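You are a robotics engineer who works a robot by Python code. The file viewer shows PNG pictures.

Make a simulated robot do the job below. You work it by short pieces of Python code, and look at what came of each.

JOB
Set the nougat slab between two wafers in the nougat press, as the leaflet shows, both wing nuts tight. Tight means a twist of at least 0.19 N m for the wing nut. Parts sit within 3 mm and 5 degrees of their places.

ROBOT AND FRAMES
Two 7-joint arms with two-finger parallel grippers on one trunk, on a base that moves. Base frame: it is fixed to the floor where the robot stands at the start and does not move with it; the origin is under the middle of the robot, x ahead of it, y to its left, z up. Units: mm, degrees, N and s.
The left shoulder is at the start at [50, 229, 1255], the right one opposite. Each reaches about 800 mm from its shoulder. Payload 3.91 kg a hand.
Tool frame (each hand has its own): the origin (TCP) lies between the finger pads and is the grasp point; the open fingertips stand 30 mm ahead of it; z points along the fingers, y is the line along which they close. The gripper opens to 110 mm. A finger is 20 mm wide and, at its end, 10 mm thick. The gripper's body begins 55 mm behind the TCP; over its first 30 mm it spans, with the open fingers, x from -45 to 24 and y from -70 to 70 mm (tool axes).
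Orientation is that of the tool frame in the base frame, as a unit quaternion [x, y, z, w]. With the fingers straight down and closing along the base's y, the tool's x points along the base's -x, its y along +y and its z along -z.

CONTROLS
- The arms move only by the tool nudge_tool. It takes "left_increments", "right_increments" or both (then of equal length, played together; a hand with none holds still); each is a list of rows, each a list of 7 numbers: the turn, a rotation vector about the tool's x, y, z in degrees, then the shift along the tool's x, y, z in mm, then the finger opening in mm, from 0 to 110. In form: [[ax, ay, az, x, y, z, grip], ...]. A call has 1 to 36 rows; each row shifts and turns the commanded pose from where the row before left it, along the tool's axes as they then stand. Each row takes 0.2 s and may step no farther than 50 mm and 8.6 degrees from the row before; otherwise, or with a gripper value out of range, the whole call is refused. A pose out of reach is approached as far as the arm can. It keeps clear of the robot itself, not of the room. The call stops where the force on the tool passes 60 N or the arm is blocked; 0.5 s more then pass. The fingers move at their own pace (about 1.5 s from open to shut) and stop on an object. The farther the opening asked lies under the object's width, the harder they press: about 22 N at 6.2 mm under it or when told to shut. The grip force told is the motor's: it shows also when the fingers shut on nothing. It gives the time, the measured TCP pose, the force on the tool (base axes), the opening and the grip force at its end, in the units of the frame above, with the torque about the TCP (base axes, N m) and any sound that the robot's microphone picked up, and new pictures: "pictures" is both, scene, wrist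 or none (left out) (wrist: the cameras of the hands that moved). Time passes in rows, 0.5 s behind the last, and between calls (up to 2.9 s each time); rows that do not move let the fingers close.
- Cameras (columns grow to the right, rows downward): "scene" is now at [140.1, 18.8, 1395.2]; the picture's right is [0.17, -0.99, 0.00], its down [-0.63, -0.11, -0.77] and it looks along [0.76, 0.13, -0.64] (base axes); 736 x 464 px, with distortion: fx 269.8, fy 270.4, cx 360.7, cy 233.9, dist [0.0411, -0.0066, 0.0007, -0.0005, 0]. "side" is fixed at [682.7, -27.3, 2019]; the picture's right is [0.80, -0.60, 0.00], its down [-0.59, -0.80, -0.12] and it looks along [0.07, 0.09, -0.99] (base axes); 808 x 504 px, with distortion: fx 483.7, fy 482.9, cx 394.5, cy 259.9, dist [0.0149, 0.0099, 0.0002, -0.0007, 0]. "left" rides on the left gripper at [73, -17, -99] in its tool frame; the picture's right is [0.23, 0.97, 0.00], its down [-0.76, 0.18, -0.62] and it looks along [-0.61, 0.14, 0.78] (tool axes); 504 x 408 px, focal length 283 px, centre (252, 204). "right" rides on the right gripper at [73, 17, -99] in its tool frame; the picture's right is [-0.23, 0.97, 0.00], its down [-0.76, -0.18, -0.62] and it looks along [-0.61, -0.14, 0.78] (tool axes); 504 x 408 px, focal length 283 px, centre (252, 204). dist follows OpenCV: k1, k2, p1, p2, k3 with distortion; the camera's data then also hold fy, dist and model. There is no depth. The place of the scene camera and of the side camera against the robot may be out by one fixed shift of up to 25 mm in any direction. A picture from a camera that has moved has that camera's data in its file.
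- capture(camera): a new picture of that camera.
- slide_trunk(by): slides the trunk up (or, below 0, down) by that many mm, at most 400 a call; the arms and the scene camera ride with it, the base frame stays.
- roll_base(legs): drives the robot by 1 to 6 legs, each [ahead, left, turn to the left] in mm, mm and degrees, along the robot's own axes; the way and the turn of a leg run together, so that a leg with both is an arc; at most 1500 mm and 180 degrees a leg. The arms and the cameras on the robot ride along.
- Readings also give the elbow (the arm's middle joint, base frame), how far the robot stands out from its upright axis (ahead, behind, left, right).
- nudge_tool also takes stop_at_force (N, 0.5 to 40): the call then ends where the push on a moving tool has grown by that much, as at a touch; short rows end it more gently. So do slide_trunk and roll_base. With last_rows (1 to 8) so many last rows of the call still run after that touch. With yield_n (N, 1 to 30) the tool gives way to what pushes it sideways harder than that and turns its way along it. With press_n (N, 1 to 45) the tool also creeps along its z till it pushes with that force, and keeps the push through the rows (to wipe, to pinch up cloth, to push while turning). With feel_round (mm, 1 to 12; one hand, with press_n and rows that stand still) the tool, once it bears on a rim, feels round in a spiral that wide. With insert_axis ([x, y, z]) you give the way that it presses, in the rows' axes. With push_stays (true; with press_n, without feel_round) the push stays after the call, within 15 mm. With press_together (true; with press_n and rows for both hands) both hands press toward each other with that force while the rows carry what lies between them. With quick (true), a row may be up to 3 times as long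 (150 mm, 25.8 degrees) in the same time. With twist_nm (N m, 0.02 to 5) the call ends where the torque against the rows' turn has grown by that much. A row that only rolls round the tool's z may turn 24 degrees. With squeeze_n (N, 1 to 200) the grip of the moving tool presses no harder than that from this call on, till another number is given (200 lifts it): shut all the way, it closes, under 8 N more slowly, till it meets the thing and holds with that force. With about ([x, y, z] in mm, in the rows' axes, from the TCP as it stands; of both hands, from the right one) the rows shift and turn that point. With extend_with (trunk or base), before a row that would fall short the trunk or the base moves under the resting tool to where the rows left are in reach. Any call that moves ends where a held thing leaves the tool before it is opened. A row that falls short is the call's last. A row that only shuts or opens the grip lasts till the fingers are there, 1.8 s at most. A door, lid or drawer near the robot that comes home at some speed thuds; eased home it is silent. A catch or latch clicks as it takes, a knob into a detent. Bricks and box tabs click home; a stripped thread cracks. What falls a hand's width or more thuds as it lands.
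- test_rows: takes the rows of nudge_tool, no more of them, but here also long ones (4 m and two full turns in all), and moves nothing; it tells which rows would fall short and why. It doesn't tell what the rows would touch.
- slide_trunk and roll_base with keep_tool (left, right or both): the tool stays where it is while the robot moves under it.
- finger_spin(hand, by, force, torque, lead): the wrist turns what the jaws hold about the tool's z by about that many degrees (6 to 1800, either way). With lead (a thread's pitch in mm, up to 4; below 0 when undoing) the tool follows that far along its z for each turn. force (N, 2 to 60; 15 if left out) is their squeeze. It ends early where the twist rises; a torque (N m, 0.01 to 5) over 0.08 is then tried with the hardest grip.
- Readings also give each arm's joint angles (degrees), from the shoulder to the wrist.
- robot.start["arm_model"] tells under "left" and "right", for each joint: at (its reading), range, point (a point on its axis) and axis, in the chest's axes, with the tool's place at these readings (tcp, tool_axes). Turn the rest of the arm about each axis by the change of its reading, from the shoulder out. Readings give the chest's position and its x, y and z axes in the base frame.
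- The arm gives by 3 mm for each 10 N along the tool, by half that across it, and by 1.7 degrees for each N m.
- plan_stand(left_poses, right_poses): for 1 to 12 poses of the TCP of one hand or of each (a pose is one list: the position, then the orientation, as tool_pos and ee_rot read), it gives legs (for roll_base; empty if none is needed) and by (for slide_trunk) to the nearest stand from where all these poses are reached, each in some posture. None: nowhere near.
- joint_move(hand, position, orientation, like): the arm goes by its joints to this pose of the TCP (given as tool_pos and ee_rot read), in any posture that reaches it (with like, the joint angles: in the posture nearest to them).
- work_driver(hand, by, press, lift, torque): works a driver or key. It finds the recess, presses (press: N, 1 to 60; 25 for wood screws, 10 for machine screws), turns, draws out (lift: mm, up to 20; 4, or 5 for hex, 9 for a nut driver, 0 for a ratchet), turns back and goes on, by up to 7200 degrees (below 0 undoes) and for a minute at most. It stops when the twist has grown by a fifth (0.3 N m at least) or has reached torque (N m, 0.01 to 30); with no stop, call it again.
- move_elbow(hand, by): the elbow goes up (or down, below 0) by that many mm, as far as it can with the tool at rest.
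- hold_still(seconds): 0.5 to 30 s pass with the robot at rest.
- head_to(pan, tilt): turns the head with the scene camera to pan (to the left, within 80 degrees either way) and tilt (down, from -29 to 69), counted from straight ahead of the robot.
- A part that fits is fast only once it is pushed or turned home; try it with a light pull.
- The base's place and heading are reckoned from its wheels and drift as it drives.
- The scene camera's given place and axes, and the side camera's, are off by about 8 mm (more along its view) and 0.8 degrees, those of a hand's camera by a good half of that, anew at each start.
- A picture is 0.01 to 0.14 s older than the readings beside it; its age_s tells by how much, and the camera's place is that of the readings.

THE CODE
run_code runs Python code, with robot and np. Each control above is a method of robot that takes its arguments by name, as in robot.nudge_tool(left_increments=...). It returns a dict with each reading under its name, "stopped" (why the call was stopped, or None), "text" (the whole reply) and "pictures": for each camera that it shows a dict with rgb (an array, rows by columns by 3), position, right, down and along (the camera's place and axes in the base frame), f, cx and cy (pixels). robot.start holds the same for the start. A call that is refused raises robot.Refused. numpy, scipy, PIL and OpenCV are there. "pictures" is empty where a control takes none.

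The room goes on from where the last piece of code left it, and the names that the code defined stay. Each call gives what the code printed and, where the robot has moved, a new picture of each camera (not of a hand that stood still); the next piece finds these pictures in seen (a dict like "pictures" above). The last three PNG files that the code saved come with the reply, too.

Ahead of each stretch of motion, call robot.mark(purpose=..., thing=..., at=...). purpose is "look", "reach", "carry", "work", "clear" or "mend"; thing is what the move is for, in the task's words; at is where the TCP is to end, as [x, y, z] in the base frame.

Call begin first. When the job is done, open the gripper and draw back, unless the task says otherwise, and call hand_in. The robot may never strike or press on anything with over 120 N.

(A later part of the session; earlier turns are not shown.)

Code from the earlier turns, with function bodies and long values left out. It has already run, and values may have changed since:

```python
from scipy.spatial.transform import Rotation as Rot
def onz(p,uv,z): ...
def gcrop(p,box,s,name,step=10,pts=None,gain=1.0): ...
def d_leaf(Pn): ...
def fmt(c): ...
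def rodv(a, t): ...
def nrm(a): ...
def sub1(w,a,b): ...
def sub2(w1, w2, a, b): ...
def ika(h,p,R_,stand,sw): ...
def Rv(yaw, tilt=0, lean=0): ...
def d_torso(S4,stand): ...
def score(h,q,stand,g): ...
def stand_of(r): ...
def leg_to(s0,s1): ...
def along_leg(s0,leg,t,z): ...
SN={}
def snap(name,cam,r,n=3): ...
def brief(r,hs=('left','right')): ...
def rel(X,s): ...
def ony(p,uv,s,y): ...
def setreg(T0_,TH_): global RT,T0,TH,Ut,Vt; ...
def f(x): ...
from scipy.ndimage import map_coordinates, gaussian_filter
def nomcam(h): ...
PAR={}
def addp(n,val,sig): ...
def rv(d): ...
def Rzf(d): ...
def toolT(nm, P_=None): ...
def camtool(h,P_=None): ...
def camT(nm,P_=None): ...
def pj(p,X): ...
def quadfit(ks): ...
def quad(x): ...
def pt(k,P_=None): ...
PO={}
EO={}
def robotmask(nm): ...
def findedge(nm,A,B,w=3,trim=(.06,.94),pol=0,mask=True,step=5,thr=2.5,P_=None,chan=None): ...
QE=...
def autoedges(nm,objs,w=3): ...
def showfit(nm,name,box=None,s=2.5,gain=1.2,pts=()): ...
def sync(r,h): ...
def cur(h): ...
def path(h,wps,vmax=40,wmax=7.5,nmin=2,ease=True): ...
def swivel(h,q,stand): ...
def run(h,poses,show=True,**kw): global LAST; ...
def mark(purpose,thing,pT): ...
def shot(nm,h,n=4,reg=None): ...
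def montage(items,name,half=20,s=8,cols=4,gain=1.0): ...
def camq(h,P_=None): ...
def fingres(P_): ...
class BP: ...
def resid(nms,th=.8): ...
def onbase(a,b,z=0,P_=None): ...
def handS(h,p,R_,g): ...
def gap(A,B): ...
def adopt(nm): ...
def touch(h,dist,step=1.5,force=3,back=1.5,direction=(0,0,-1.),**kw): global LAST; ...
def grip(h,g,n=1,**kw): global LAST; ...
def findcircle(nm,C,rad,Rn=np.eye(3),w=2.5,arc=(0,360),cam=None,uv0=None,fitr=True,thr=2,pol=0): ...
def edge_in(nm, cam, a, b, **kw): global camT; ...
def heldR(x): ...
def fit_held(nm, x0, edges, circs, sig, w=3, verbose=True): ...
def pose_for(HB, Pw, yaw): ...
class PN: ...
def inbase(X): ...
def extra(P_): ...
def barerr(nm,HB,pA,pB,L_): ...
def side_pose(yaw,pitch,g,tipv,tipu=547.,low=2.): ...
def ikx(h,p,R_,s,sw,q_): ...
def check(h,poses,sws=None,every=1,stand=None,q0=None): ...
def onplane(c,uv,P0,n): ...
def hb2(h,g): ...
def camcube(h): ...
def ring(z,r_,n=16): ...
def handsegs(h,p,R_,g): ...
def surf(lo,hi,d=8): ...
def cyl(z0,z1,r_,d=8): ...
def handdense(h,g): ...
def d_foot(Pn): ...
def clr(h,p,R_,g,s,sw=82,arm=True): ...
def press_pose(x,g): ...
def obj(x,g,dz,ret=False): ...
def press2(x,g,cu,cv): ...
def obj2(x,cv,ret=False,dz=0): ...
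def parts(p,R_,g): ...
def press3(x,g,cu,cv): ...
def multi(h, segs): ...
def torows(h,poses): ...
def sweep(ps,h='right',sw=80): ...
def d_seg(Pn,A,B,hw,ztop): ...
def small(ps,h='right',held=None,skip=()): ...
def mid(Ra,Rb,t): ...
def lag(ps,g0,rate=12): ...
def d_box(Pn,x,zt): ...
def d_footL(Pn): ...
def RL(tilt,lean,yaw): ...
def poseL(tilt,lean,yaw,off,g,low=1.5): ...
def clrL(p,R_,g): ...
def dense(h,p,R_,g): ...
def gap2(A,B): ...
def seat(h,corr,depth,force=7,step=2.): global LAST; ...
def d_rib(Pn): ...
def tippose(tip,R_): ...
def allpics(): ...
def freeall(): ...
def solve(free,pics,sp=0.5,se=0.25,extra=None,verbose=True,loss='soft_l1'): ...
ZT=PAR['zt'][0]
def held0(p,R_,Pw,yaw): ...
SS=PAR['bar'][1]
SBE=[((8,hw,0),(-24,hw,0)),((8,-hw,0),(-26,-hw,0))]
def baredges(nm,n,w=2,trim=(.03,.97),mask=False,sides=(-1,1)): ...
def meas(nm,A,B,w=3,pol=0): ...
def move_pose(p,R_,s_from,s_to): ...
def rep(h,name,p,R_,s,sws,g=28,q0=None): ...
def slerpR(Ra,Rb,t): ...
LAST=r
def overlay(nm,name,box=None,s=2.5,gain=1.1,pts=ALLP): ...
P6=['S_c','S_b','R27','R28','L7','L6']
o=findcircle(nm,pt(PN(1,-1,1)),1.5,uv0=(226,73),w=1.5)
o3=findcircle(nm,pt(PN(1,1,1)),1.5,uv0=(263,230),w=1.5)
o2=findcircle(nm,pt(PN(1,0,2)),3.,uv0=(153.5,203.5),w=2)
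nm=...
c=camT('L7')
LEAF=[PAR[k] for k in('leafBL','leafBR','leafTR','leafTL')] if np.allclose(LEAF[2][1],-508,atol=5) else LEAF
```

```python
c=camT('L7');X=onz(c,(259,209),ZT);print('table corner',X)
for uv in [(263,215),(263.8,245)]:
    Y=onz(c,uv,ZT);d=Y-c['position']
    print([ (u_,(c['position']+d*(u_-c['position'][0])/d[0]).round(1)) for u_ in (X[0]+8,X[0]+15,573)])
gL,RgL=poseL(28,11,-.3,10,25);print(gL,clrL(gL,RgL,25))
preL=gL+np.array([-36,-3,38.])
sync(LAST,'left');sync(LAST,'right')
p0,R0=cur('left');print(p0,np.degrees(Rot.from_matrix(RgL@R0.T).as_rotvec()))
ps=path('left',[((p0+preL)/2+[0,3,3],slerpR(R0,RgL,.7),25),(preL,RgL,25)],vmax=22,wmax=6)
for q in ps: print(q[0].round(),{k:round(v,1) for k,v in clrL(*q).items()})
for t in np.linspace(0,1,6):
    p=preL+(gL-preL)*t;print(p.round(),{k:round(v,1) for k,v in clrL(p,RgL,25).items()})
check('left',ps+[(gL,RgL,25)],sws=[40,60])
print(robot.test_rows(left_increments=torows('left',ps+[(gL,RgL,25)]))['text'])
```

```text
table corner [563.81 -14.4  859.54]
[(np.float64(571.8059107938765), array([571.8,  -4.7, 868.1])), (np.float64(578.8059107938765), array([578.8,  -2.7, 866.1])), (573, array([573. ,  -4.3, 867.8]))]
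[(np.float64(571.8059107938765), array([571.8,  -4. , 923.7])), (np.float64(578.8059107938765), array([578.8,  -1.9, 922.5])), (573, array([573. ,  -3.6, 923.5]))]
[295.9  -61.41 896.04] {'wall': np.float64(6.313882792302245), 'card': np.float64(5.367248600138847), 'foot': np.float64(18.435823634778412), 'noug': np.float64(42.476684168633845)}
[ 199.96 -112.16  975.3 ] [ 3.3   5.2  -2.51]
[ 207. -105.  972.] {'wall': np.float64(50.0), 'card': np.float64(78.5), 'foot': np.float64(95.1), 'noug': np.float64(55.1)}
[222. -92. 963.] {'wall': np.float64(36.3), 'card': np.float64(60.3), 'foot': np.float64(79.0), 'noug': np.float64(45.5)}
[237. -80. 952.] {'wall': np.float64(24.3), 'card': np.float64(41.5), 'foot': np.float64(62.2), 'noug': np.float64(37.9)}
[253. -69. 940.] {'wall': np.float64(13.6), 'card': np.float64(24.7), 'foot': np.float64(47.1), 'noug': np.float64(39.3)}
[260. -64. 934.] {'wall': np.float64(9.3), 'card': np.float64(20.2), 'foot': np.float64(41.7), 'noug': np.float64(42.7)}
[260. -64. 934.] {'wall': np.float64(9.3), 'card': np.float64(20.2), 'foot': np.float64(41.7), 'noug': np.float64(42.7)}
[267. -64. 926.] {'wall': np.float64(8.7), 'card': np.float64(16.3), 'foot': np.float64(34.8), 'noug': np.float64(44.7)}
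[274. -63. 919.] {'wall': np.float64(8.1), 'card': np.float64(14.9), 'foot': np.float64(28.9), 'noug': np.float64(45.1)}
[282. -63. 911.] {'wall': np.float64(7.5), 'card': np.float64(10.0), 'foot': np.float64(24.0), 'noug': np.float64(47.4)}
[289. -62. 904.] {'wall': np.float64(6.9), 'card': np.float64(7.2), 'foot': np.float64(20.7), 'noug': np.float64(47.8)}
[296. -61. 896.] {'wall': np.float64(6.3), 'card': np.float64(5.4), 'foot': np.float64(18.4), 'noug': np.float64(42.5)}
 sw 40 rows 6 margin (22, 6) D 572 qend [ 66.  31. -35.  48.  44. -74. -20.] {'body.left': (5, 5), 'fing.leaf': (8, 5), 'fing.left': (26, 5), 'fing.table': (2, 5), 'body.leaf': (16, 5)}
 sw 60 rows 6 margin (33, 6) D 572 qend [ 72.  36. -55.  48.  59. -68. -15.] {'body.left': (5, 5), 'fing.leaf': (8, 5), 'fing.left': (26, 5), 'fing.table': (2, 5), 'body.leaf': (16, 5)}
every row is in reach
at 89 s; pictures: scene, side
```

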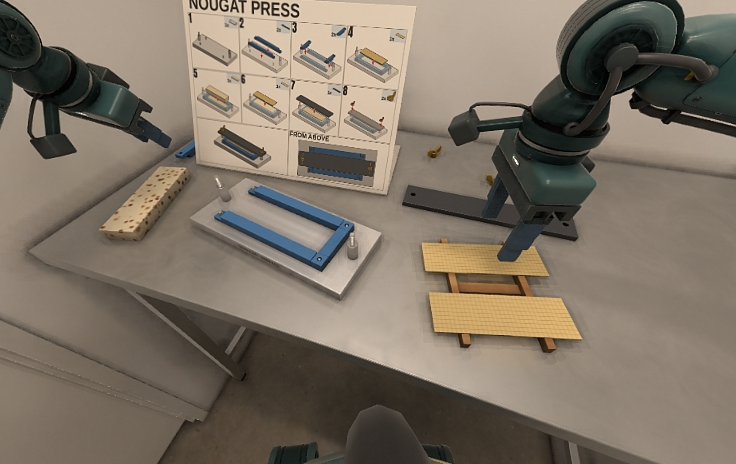

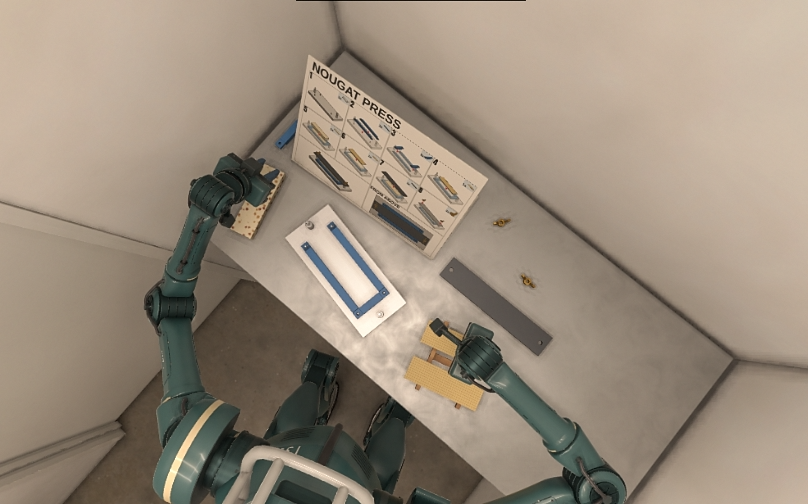

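```python
gL,RgL=poseL(28,10.3,-.3,10,25);preL=gL+np.array([-33,-3,35.])
p0,R0=cur('left')
ps=path('left',[((p0+preL)/2+[0,3,3],slerpR(R0,RgL,.7),25),(preL,RgL,25)],vmax=22,wmax=6)
mark('reach','short bar',gL)
r=run('left',ps)
shot('L8','left');overlay('L8','a.png',(150,30,400,260),5)
```

```text
t 90.8 stopped None stand [-245.  -643.1   17.9 1104.8]
left tcpT [264.  -65.2 929.9] q [60.4, 34.3, -25.9, 62.1, 41.3, -83.6, -17.6] elbowT [ -97. -179.  990.] open 24.6 gf 0.2 F [0.2, 0.2, 0.1] M [0.02, 0.01, -0.01]
["left joints allow a turn about the tool's z of: [160.0, -240.0]", 'stops so far: 1']
   err [ 1.  -1.1 -0.9] [-0.01  0.16  0.05] swivel 39.0
at 91 s; pictures: scene, left, side, a.png
```

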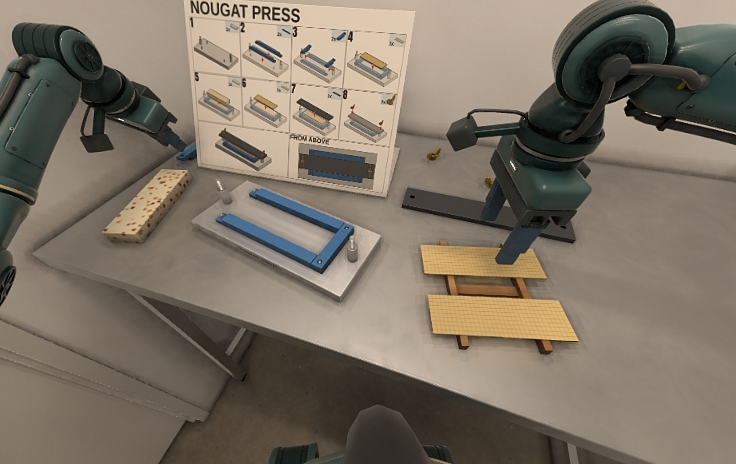

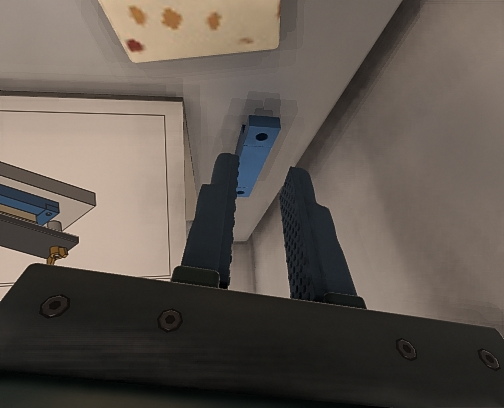

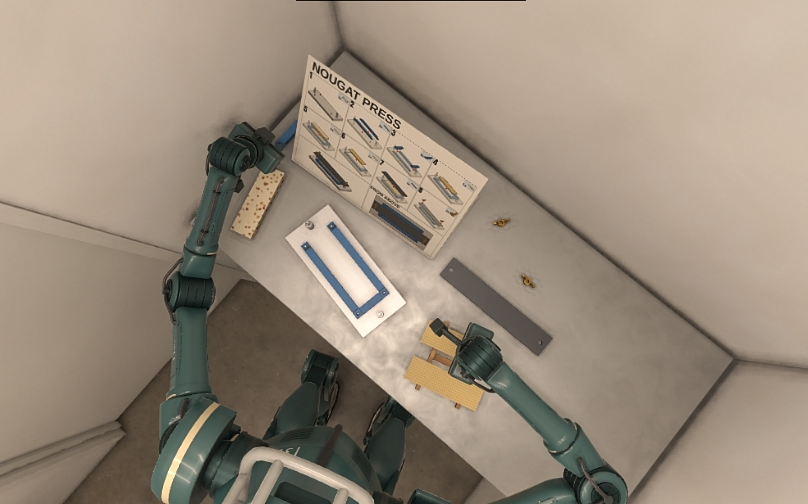

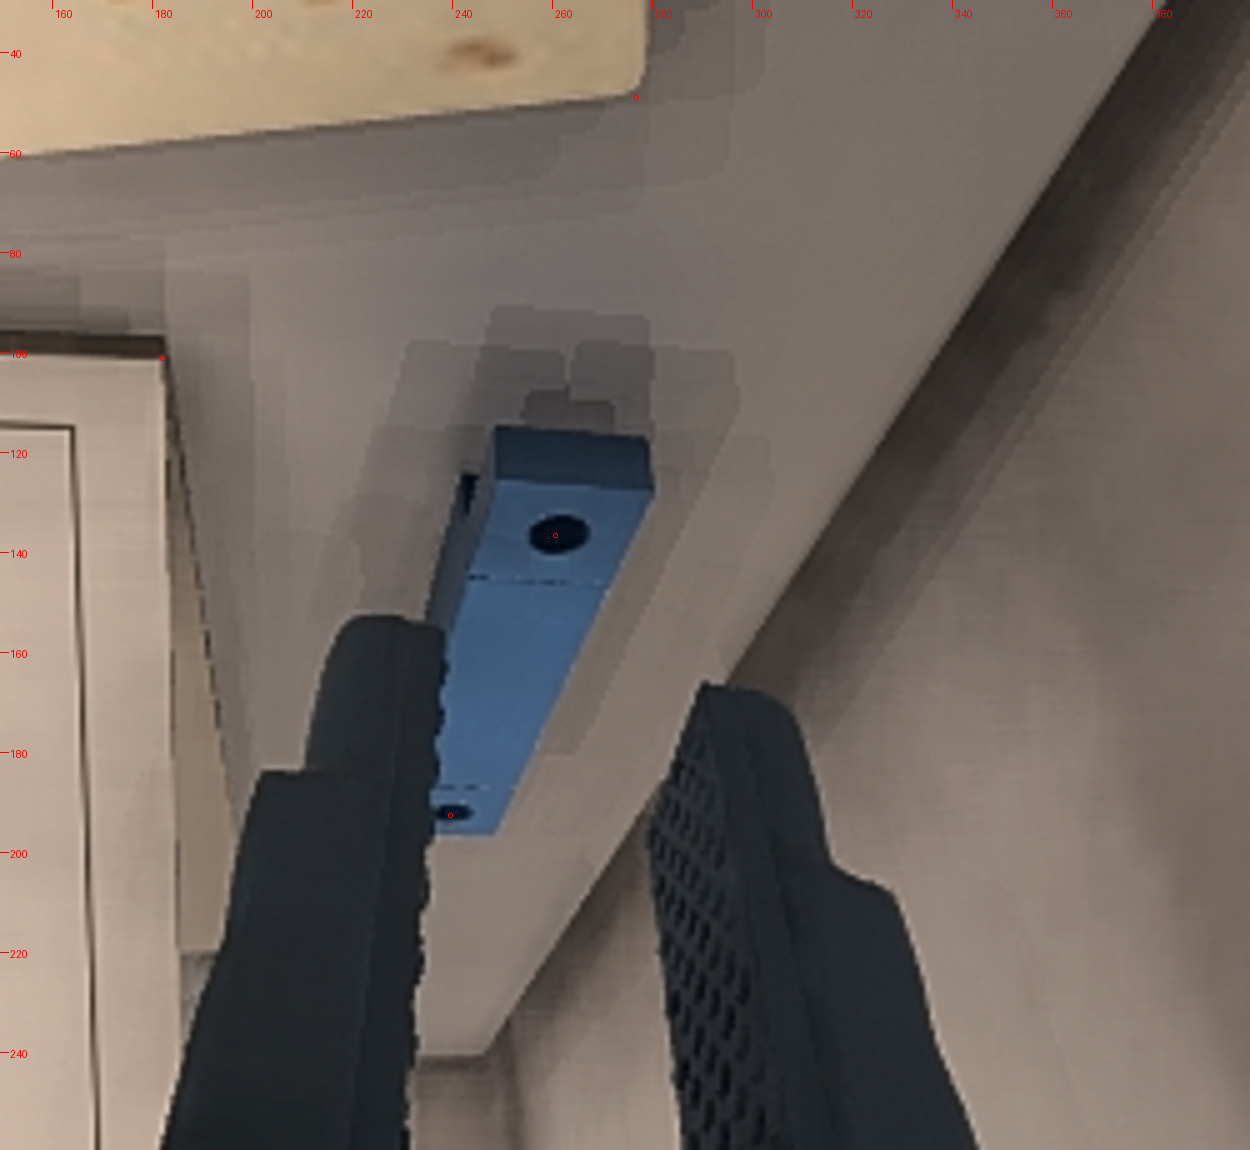

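```python
nm='L8'
PO[nm]={'leafBL':(182.2,101.2)}
for k,u0 in [(BP('sL',-1,0,0,1),(261.3,136.2)),(BP('sL',1,0,0,1),(239.7,191.8))]:
    o=findcircle(nm,pt(k),3.6,uv0=u0,w=1.5);print(o);PO[nm][k]=o[0]
EO[nm]=autoedges(nm,['noug'],2.5)
e=findedge(nm,'leafBL','leafTL',w=3,trim=(.01,.6));print(None if e is None else len(e[2]))
e=findedge(nm,BP('sL',-1,-1,1,1),BP('sL',1,1,1,1),w=2,mask=False);print(None if e is None else len(e[2]))
if e: EO[nm].append(e)
solve(['n_L8','sL'],['L8','L7','L6','L3','L2'],verbose=['n_L8','sL']);resid(['L8'],.3)
cq=camq('left');g=SN[nm]['g']
P_=[pj(cq,np.array([sx*9.7,sy*(g/2+.5),29.8]))[0] for sx in(-1,1) for sy in(-1,1)];print(np.round(P_,1))
gcrop(SN[nm],(200,140,330,220),9,'a.png',step=10,pts=P_,gain=1.6)
print(toolT(nm)[0],cur('left')[0])
```

```text
((np.float64(261.29), np.float64(136.53)), np.float64(3.51), 0.09, 48)
((np.float64(240.11), np.float64(192.1)), np.float64(3.06), 0.1, 48)
17
13
cost 42.5 n 410
n_L8 [ 0.1  -0.47  0.62 -0.01  0.01  0.04] +- [0.31 0.09 0.34 0.06 0.06 0.07]
sL [320.94 -56.25  -0.48] +- [0.35 0.22 0.19]
L8 {'leafBL': [0.7, -0.8], BP('sL', -1, 0, 0, 1): [0.0, -0.5]} [0.05, 0.01, -0.04]
[[231.9 187. ]
 [278.3 195.9]
 [239.1 155.3]
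 [289.2 165.7]]
[262.84 -65.18 930.47] [263.05 -64.03 930.84]
at 91 s; pictures: a.png
```

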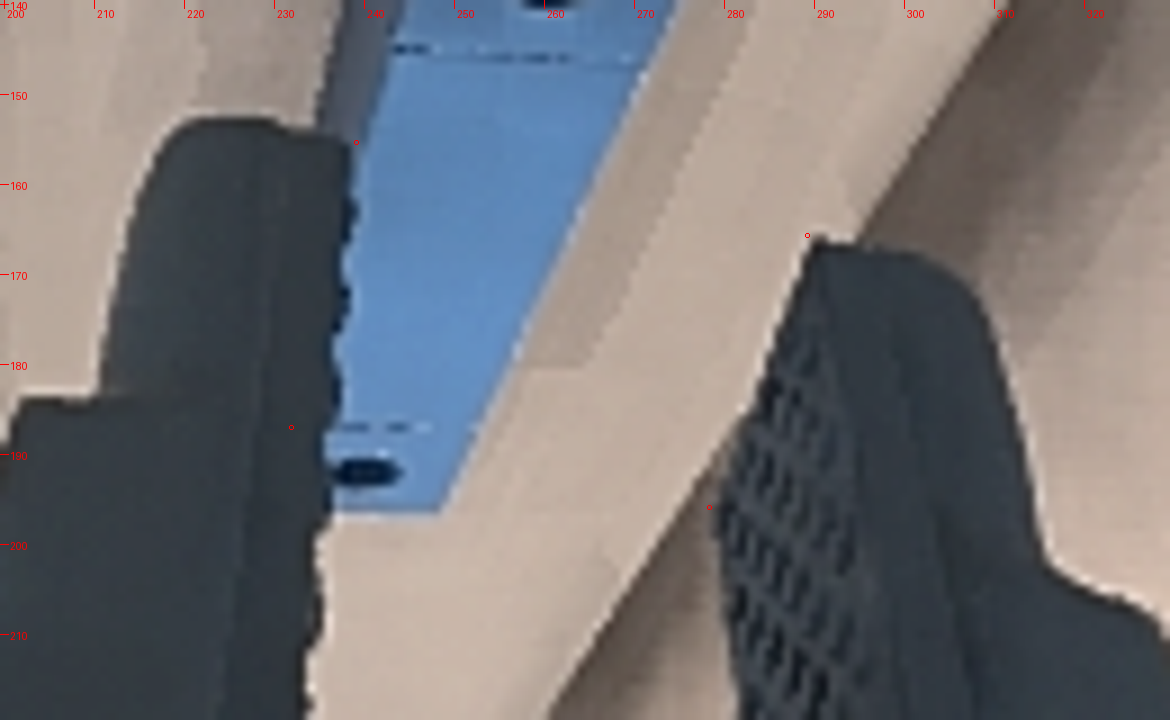

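```python
adopt('L8')
gL,RgL=poseL(28,10.3,-.45,10,25,low=1.2);print(gL,clrL(gL,RgL,25))
p0,R0=cur('left')
ps=path('left',[(gL,RgL,25)],vmax=6,wmax=3)
r=run('left',ps,stop_at_force=4)
shot('L9','left');overlay('L9','a.png',(150,30,400,260),5,gain=1.4)
```

```text
adopt shift [-0.21 -1.15 -0.36] [0.01 0.15 0.08]
[296.32 -61.04 895.54] {'wall': np.float64(5.245332211196626), 'card': np.float64(5.874822782575908), 'foot': np.float64(18.314197359478854), 'noug': np.float64(42.681435824612464)}
t 93.2 stopped None stand [-244.9 -643.2   17.9 1104.8]
left tcpT [296.  -61.8 895.1] q [64.0, 28.5, -27.9, 47.6, 39.0, -75.2, -21.8] elbowT [ -67. -199. 1001.] open 24.6 gf 0.0 F [0.3, -0.4, -0.3] M [-0.01, -0.03, 0.03]
["left joints allow a turn about the tool's z of: [150.0, -220.0]", 'stops so far: 1']
   err [-0.3 -0.8 -0.4] [-0.01  0.16  0.2 ] swivel 37.0
at 93 s; pictures: scene, left, side, a.png
```

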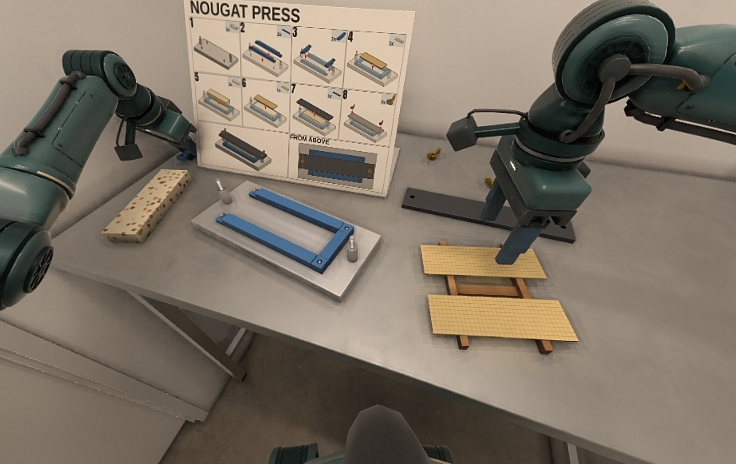

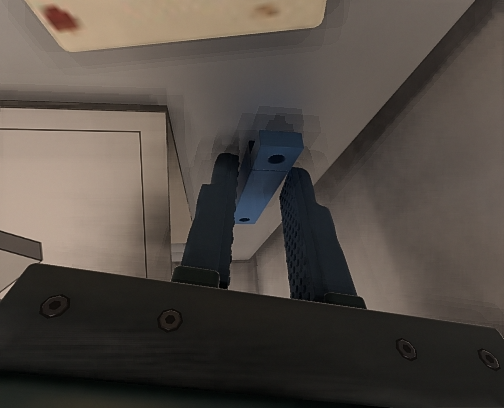

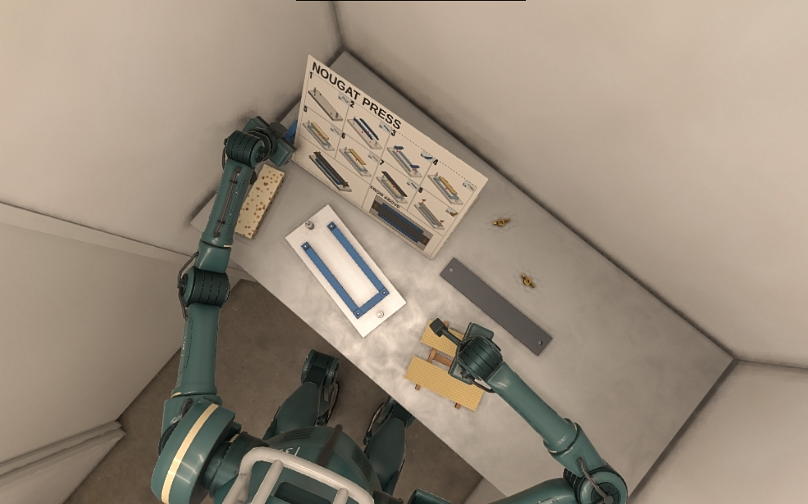

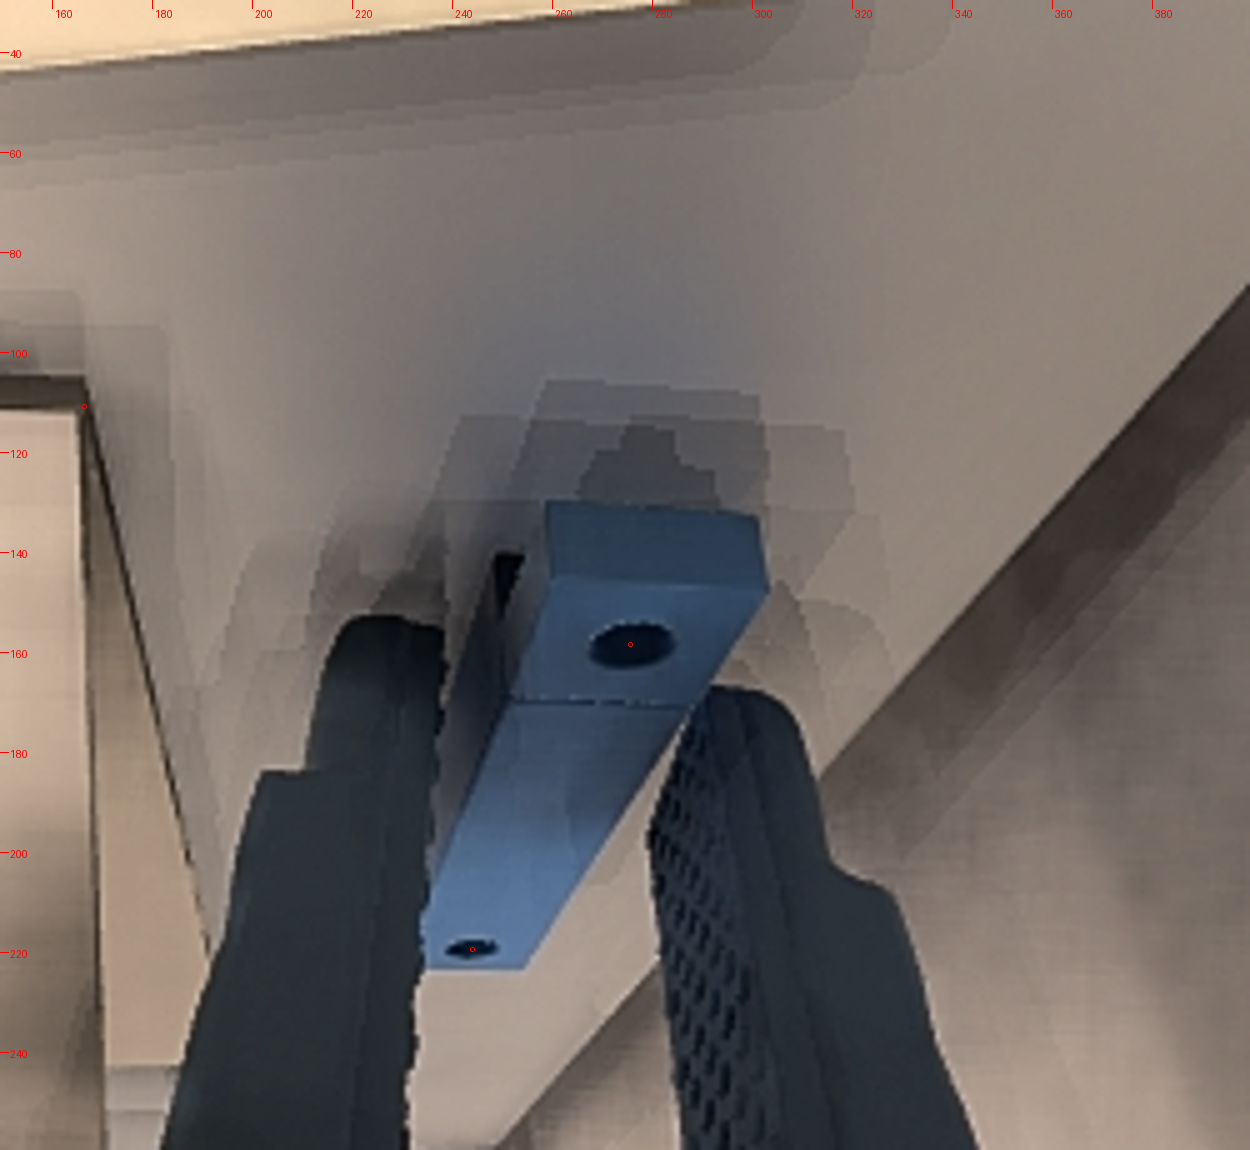

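```python
nm='L9';PO[nm]={'leafBL':(165.7,111.5)}
for k,u0 in [(BP('sL',-1,0,0,1),(275.7,158.5)),(BP('sL',1,0,0,1),(243.8,219))]:
    o=findcircle(nm,pt(k),3.6,uv0=u0,w=1.5);print(o);PO[nm][k]=o[0]
EO[nm]=autoedges(nm,['noug'],2.5)
solve(['n_L9'],['L9'],verbose=['n_L9']);resid(['L9'],.3)
r=grip('left',0)
shot('L10','left');overlay('L10','a.png',(190,100,350,250),8,gain=1.6)
print(SBE,SS)
```

```text
((np.float64(275.94), np.float64(158.92)), np.float64(3.56), 0.1, 48)
((np.float64(243.93), np.float64(219.36)), np.float64(3.36), 0.11, 48)
cost 2.0 n 52
n_L9 [ 0.44  0.26 -0.45 -0.01 -0.01  0.02] +- [0.25 0.15 0.32 0.06 0.06 0.05]
L9 {'leafBL': [0.1, -0.6], BP('sL', 1, 0, 0, 1): [-0.1, 0.4]} [0.01]
t 93.8 stopped None stand [-245.2 -643.3   17.9 1104.8]
left tcpT [296.  -61.4 896.4] q [64.1, 28.5, -27.8, 47.6, 39.0, -75.2, -21.8] elbowT [ -67. -199. 1001.] open 18.0 gf 21.9 F [-0.6, -0.7, 2.3] M [-0.01, 0.01, 0.01]
["left joints allow a turn about the tool's z of: [150.0, -220.0]", 'stops so far: 1']
[((8, 8.79, 0), (-24, 8.79, 0)), ((8, -8.79, 0), (-26, -8.79, 0))] 76.46040999375776
at 94 s; pictures: scene, left, side, a.png
```

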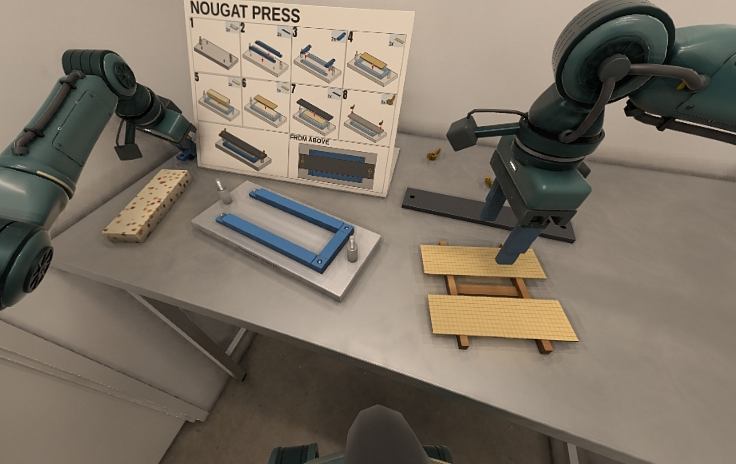

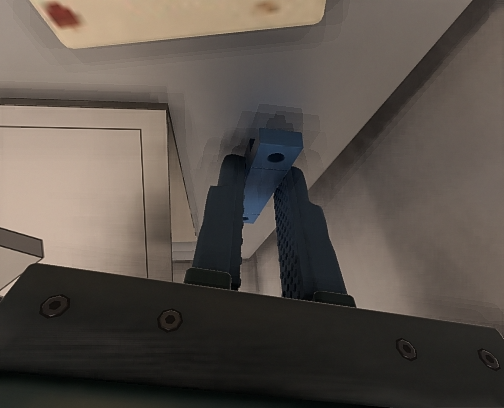

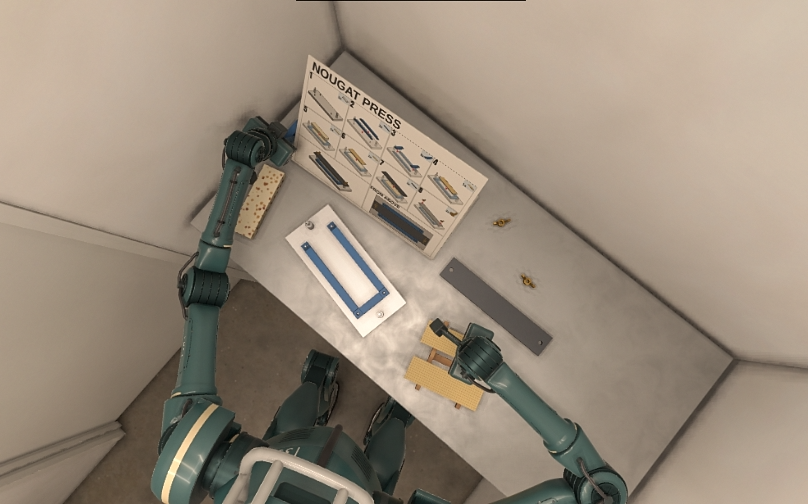

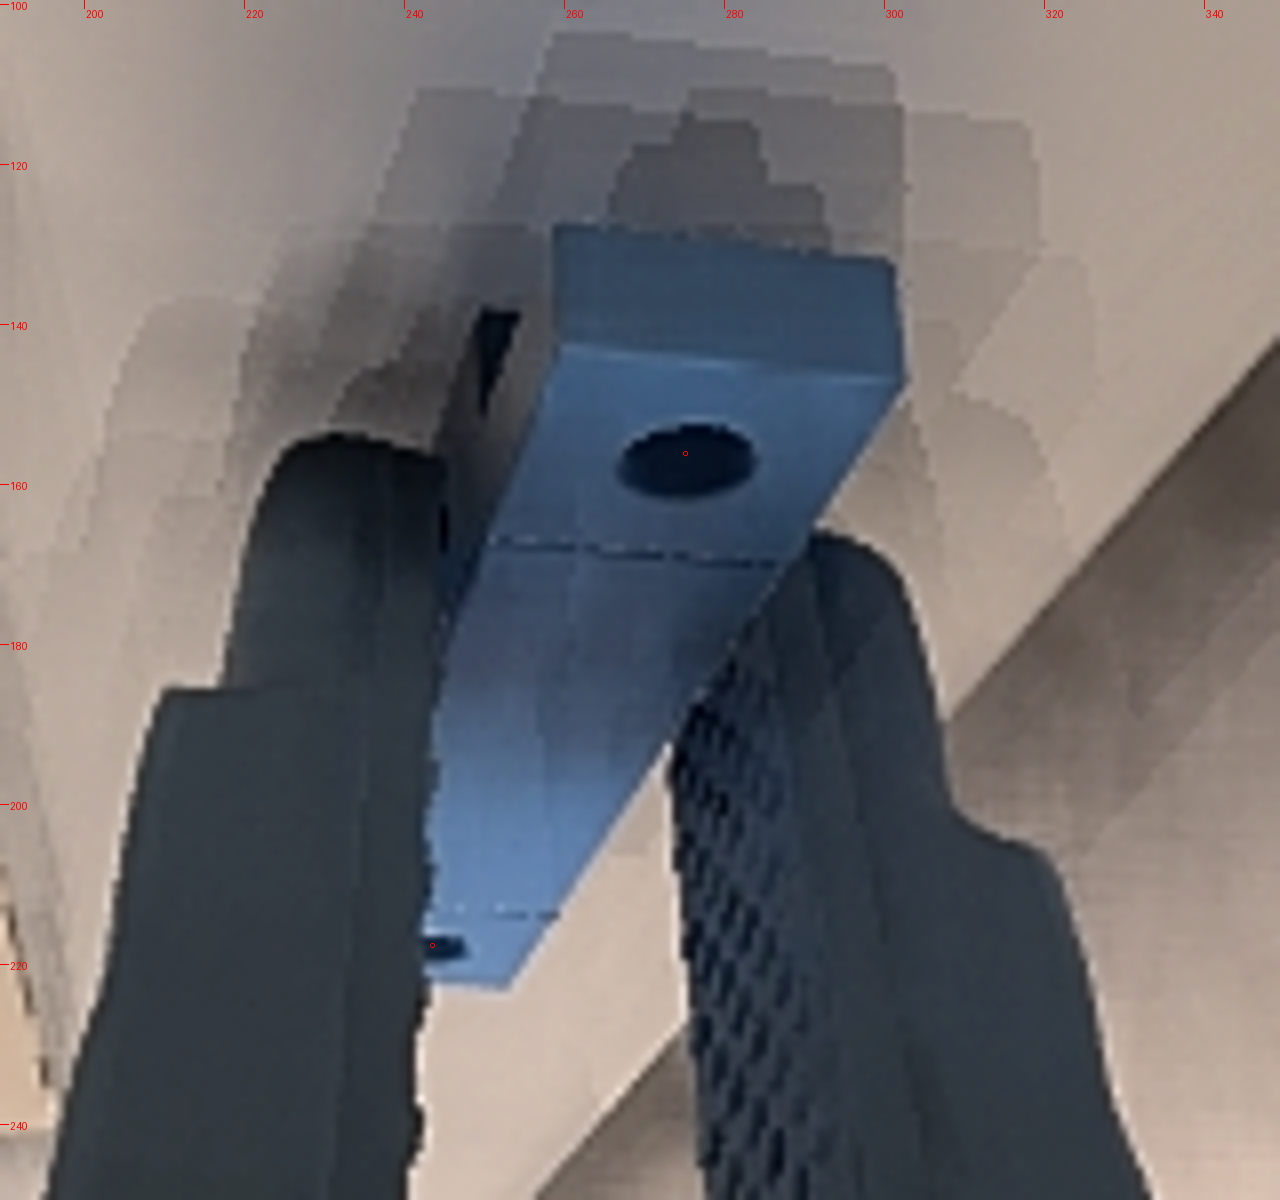

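```python
p0,R0=cur('left');pt_,Rt_=toolT('L10')
HL0=held0(pt_,Rt_,pt(BP('sL',-1,0,0,1)),PAR['sL'][2]);print(HL0)
HLa=np.array([HL0[0],0,HL0[2],0,28,0.]);print(np.degrees(Rot.from_matrix(Rv(0,28).T@Rv(0)).as_rotvec()))
ySL=PAR['base'][2]+90
barpts=np.array([[x,y,z] for x in np.linspace(9,-86,12) for y in(-9,9) for z in(0,15.3)])
heldL=HLa[:3]+barpts@heldR(HLa).T
pH,RH=pose_for(HLa,onbase(-99.1,-38.4,15.3+55),ySL);print(pH)
wps=[(p0+[-5,-.5,9],R0),(p0+[-42,-3,44],R0),(p0+[-88,-30,76],slerpR(R0,RH,.15)),(np.r_[pH[0]+14,pH[1]+90,pH[2]+8],slerpR(R0,RH,.65)),(pH,RH)]
ps=path('left',wps,vmax=28,wmax=6)
for q in ps:
    X=heldL@q[1].T+q[0]
    print(q[0].round(),{k:round(float(v),1) for k,v in clrL(q[0],q[1],18).items()},'bar card',d_leaf(X).min().round(),'noug',d_box(X,PAR['noug'],PAR['noug'][5]).min().round(),'zmin',X[:,2].min().round())
small(ps,'left',heldL);check('left',ps,sws=[37,50,70])
```

```text
[21.86  1.02 13.09 -2.25 27.84 10.21]
[ 0. 28.  0.]
[ 145.56 -276.72  974.17]
[292. -62. 904.] {'wall': 5.7, 'card': 10.2, 'foot': 24.2, 'noug': 49.3} bar card 32.0 noug 48.0 zmin 866.0
[278. -62. 920.] {'wall': 6.6, 'card': 18.2, 'foot': 32.6, 'noug': 49.8} bar card 30.0 noug 35.0 zmin 882.0
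[256. -64. 939.] {'wall': 8.1, 'card': 27.2, 'foot': 48.8, 'noug': 42.4} bar card 28.0 noug 22.0 zmin 900.0
[233. -72. 957.] {'wall': 15.1, 'card': 49.4, 'foot': 70.4, 'noug': 41.4} bar card 19.0 noug 35.0 zmin 918.0
[212. -88. 970.] {'wall': 29.7, 'card': 74.2, 'foot': 91.4, 'noug': 53.3} bar card 24.0 noug 49.0 zmin 932.0
[ 195. -107.  975.] {'wall': 46.8, 'card': 92.0, 'foot': 105.2, 'noug': 58.8} bar card 41.0 noug 54.0 zmin 937.0
[ 180. -132.  979.] {'wall': 70.2, 'card': 107.1, 'foot': 118.6, 'noug': 64.7} bar card 57.0 noug 58.0 zmin 941.0
[ 167. -161.  981.] {'wall': 96.7, 'card': 120.2, 'foot': 128.6, 'noug': 69.4} bar card 71.0 noug 63.0 zmin 943.0
[ 159. -189.  982.] {'wall': 122.5, 'card': 129.1, 'foot': 135.4, 'noug': 77.1} bar card 80.0 noug 71.0 zmin 944.0
[ 153. -217.  981.] {'wall': 147.3, 'card': 135.2, 'foot': 139.9, 'noug': 90.6} bar card 87.0 noug 85.0 zmin 944.0
[ 148. -246.  979.] {'wall': 173.1, 'card': 139.4, 'foot': 142.6, 'noug': 109.0} bar card 92.0 noug 104.0 zmin 941.0
[ 146. -267.  976.] {'wall': 192.3, 'card': 140.6, 'foot': 143.1, 'noug': 124.6} bar card 93.0 noug 120.0 zmin 939.0
[ 146. -277.  974.] {'wall': 201.2, 'card': 140.6, 'foot': 142.7, 'noug': 132.3} bar card 94.0 noug 127.0 zmin 937.0
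small {'held.leaf': (19, 3), 'studL': (10, 11)}
 sw 37 rows 13 margin (6, 6) D 569 qend [  43.   36.  -18.  115.   57. -108.   10.] {'fing.leaf': (20, 0), 'fing.left': (39, 0), 'fing.table': (12, 0), 'body.leaf': (23, 0), 'body.left': (4, 0)}
 sw 50 rows 13 margin (16, 6) D 569 qend [ 49.  46. -29. 115.  64. -99.  16.] {'fing.leaf': (20, 0), 'fing.left': (39, 0), 'fing.table': (12, 0), 'body.leaf': (23, 0), 'body.left': (4, 0)}
 sw 70 rows 13 margin (28, 4) D 569 qend [ 66.  58. -54. 115.  75. -83.  22.] {'fing.leaf': (20, 0), 'fing.left': (39, 0), 'fing.table': (12, 0), 'body.leaf': (23, 0), 'body.left': (4, 0), 'arm.left': (35, 7)}
at 94 s; pictures: none, as the robot has not moved
```

```python
pH,RH=pose_for(HLa,onbase(-99.1,-38.4,15.3+56),ySL)
wps=[(p0+[-5,-1,9],R0),(p0+[-42,-5,44],R0),(p0+[-88,-30,78],slerpR(R0,RH,.15)),(np.r_[pH[0]+14,pH[1]+90,pH[2]+13],slerpR(R0,RH,.65)),(pH,RH)]
ps=path('left',wps,vmax=26,wmax=6)
mark('carry','short bar',pH-[0,0,56])
r=run('left',ps)
shot('L11','left');overlay('L11','a.png',s=2.8,gain=1.1)
```

```text
t 97.0 stopped None stand [-245.9 -642.7   17.9 1105.4]
left tcpT [ 143.7 -275.6  974.8] q [48.1, 45.1, -27.7, 115.2, 63.4, -100.1, 15.5] elbowT [-162. -153.  967.] open 17.1 gf 22.2 F [0.2, -0.2, -0.8] M [0.02, -0.02, 0.02]
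["left joints allow a turn about the tool's z of: [190.0, -160.0]", 'stops so far: 1']
   err [-1.8  1.1 -0.4] [0.27 0.04 0.17] swivel 50.0
at 97 s; pictures: scene, left, side, a.png
```

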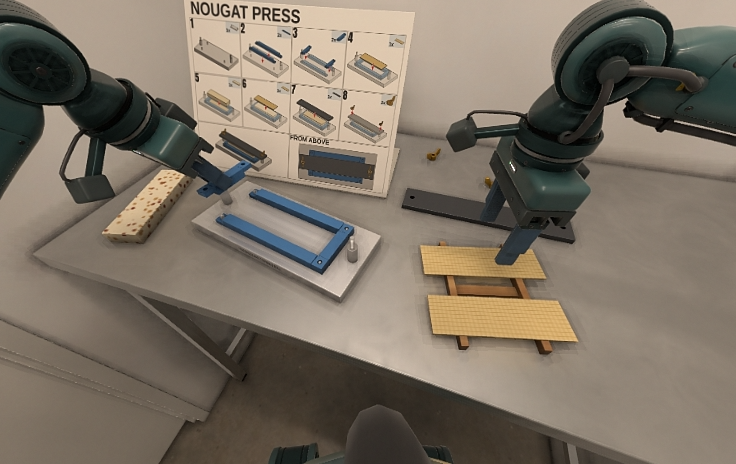

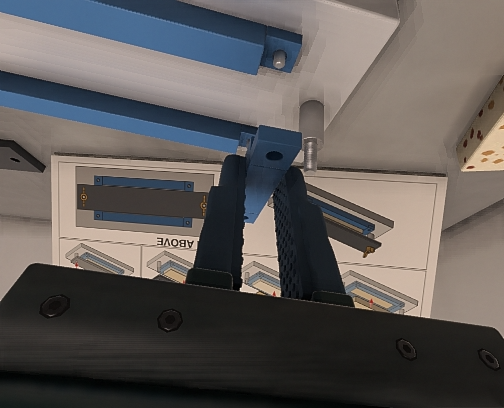

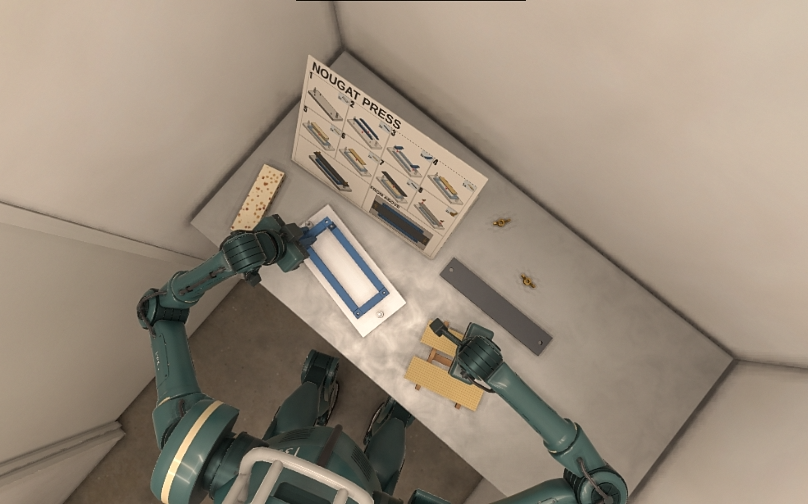

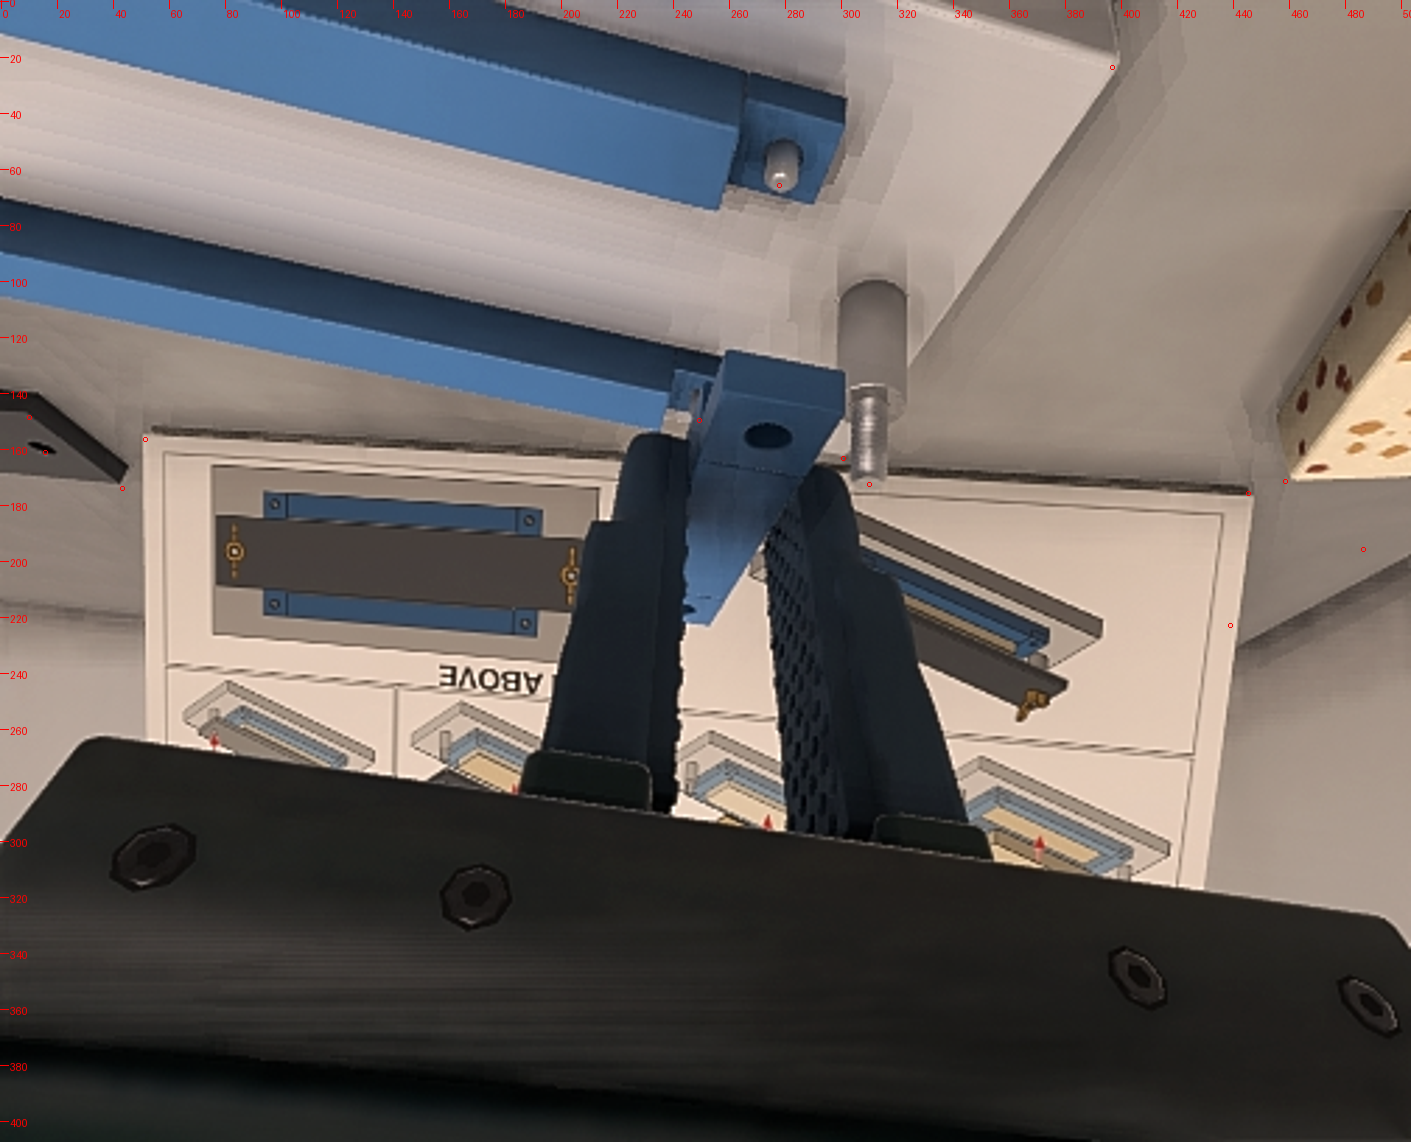

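```python
shot('S_d','scene',8);shot('C20','side',8)
gcrop(SN['L11'],(225,110,335,235),10,'a.png',step=10,gain=1.7)
gcrop(SN['S_d'],(185,145,285,240),12,'b.png',step=10,gain=1.2)
gcrop(SN['L11'],(240,15,320,90),14,'c.png',step=10,gain=1.4)
```

```text
at 97 s; pictures: a.png, b.png, c.png
```

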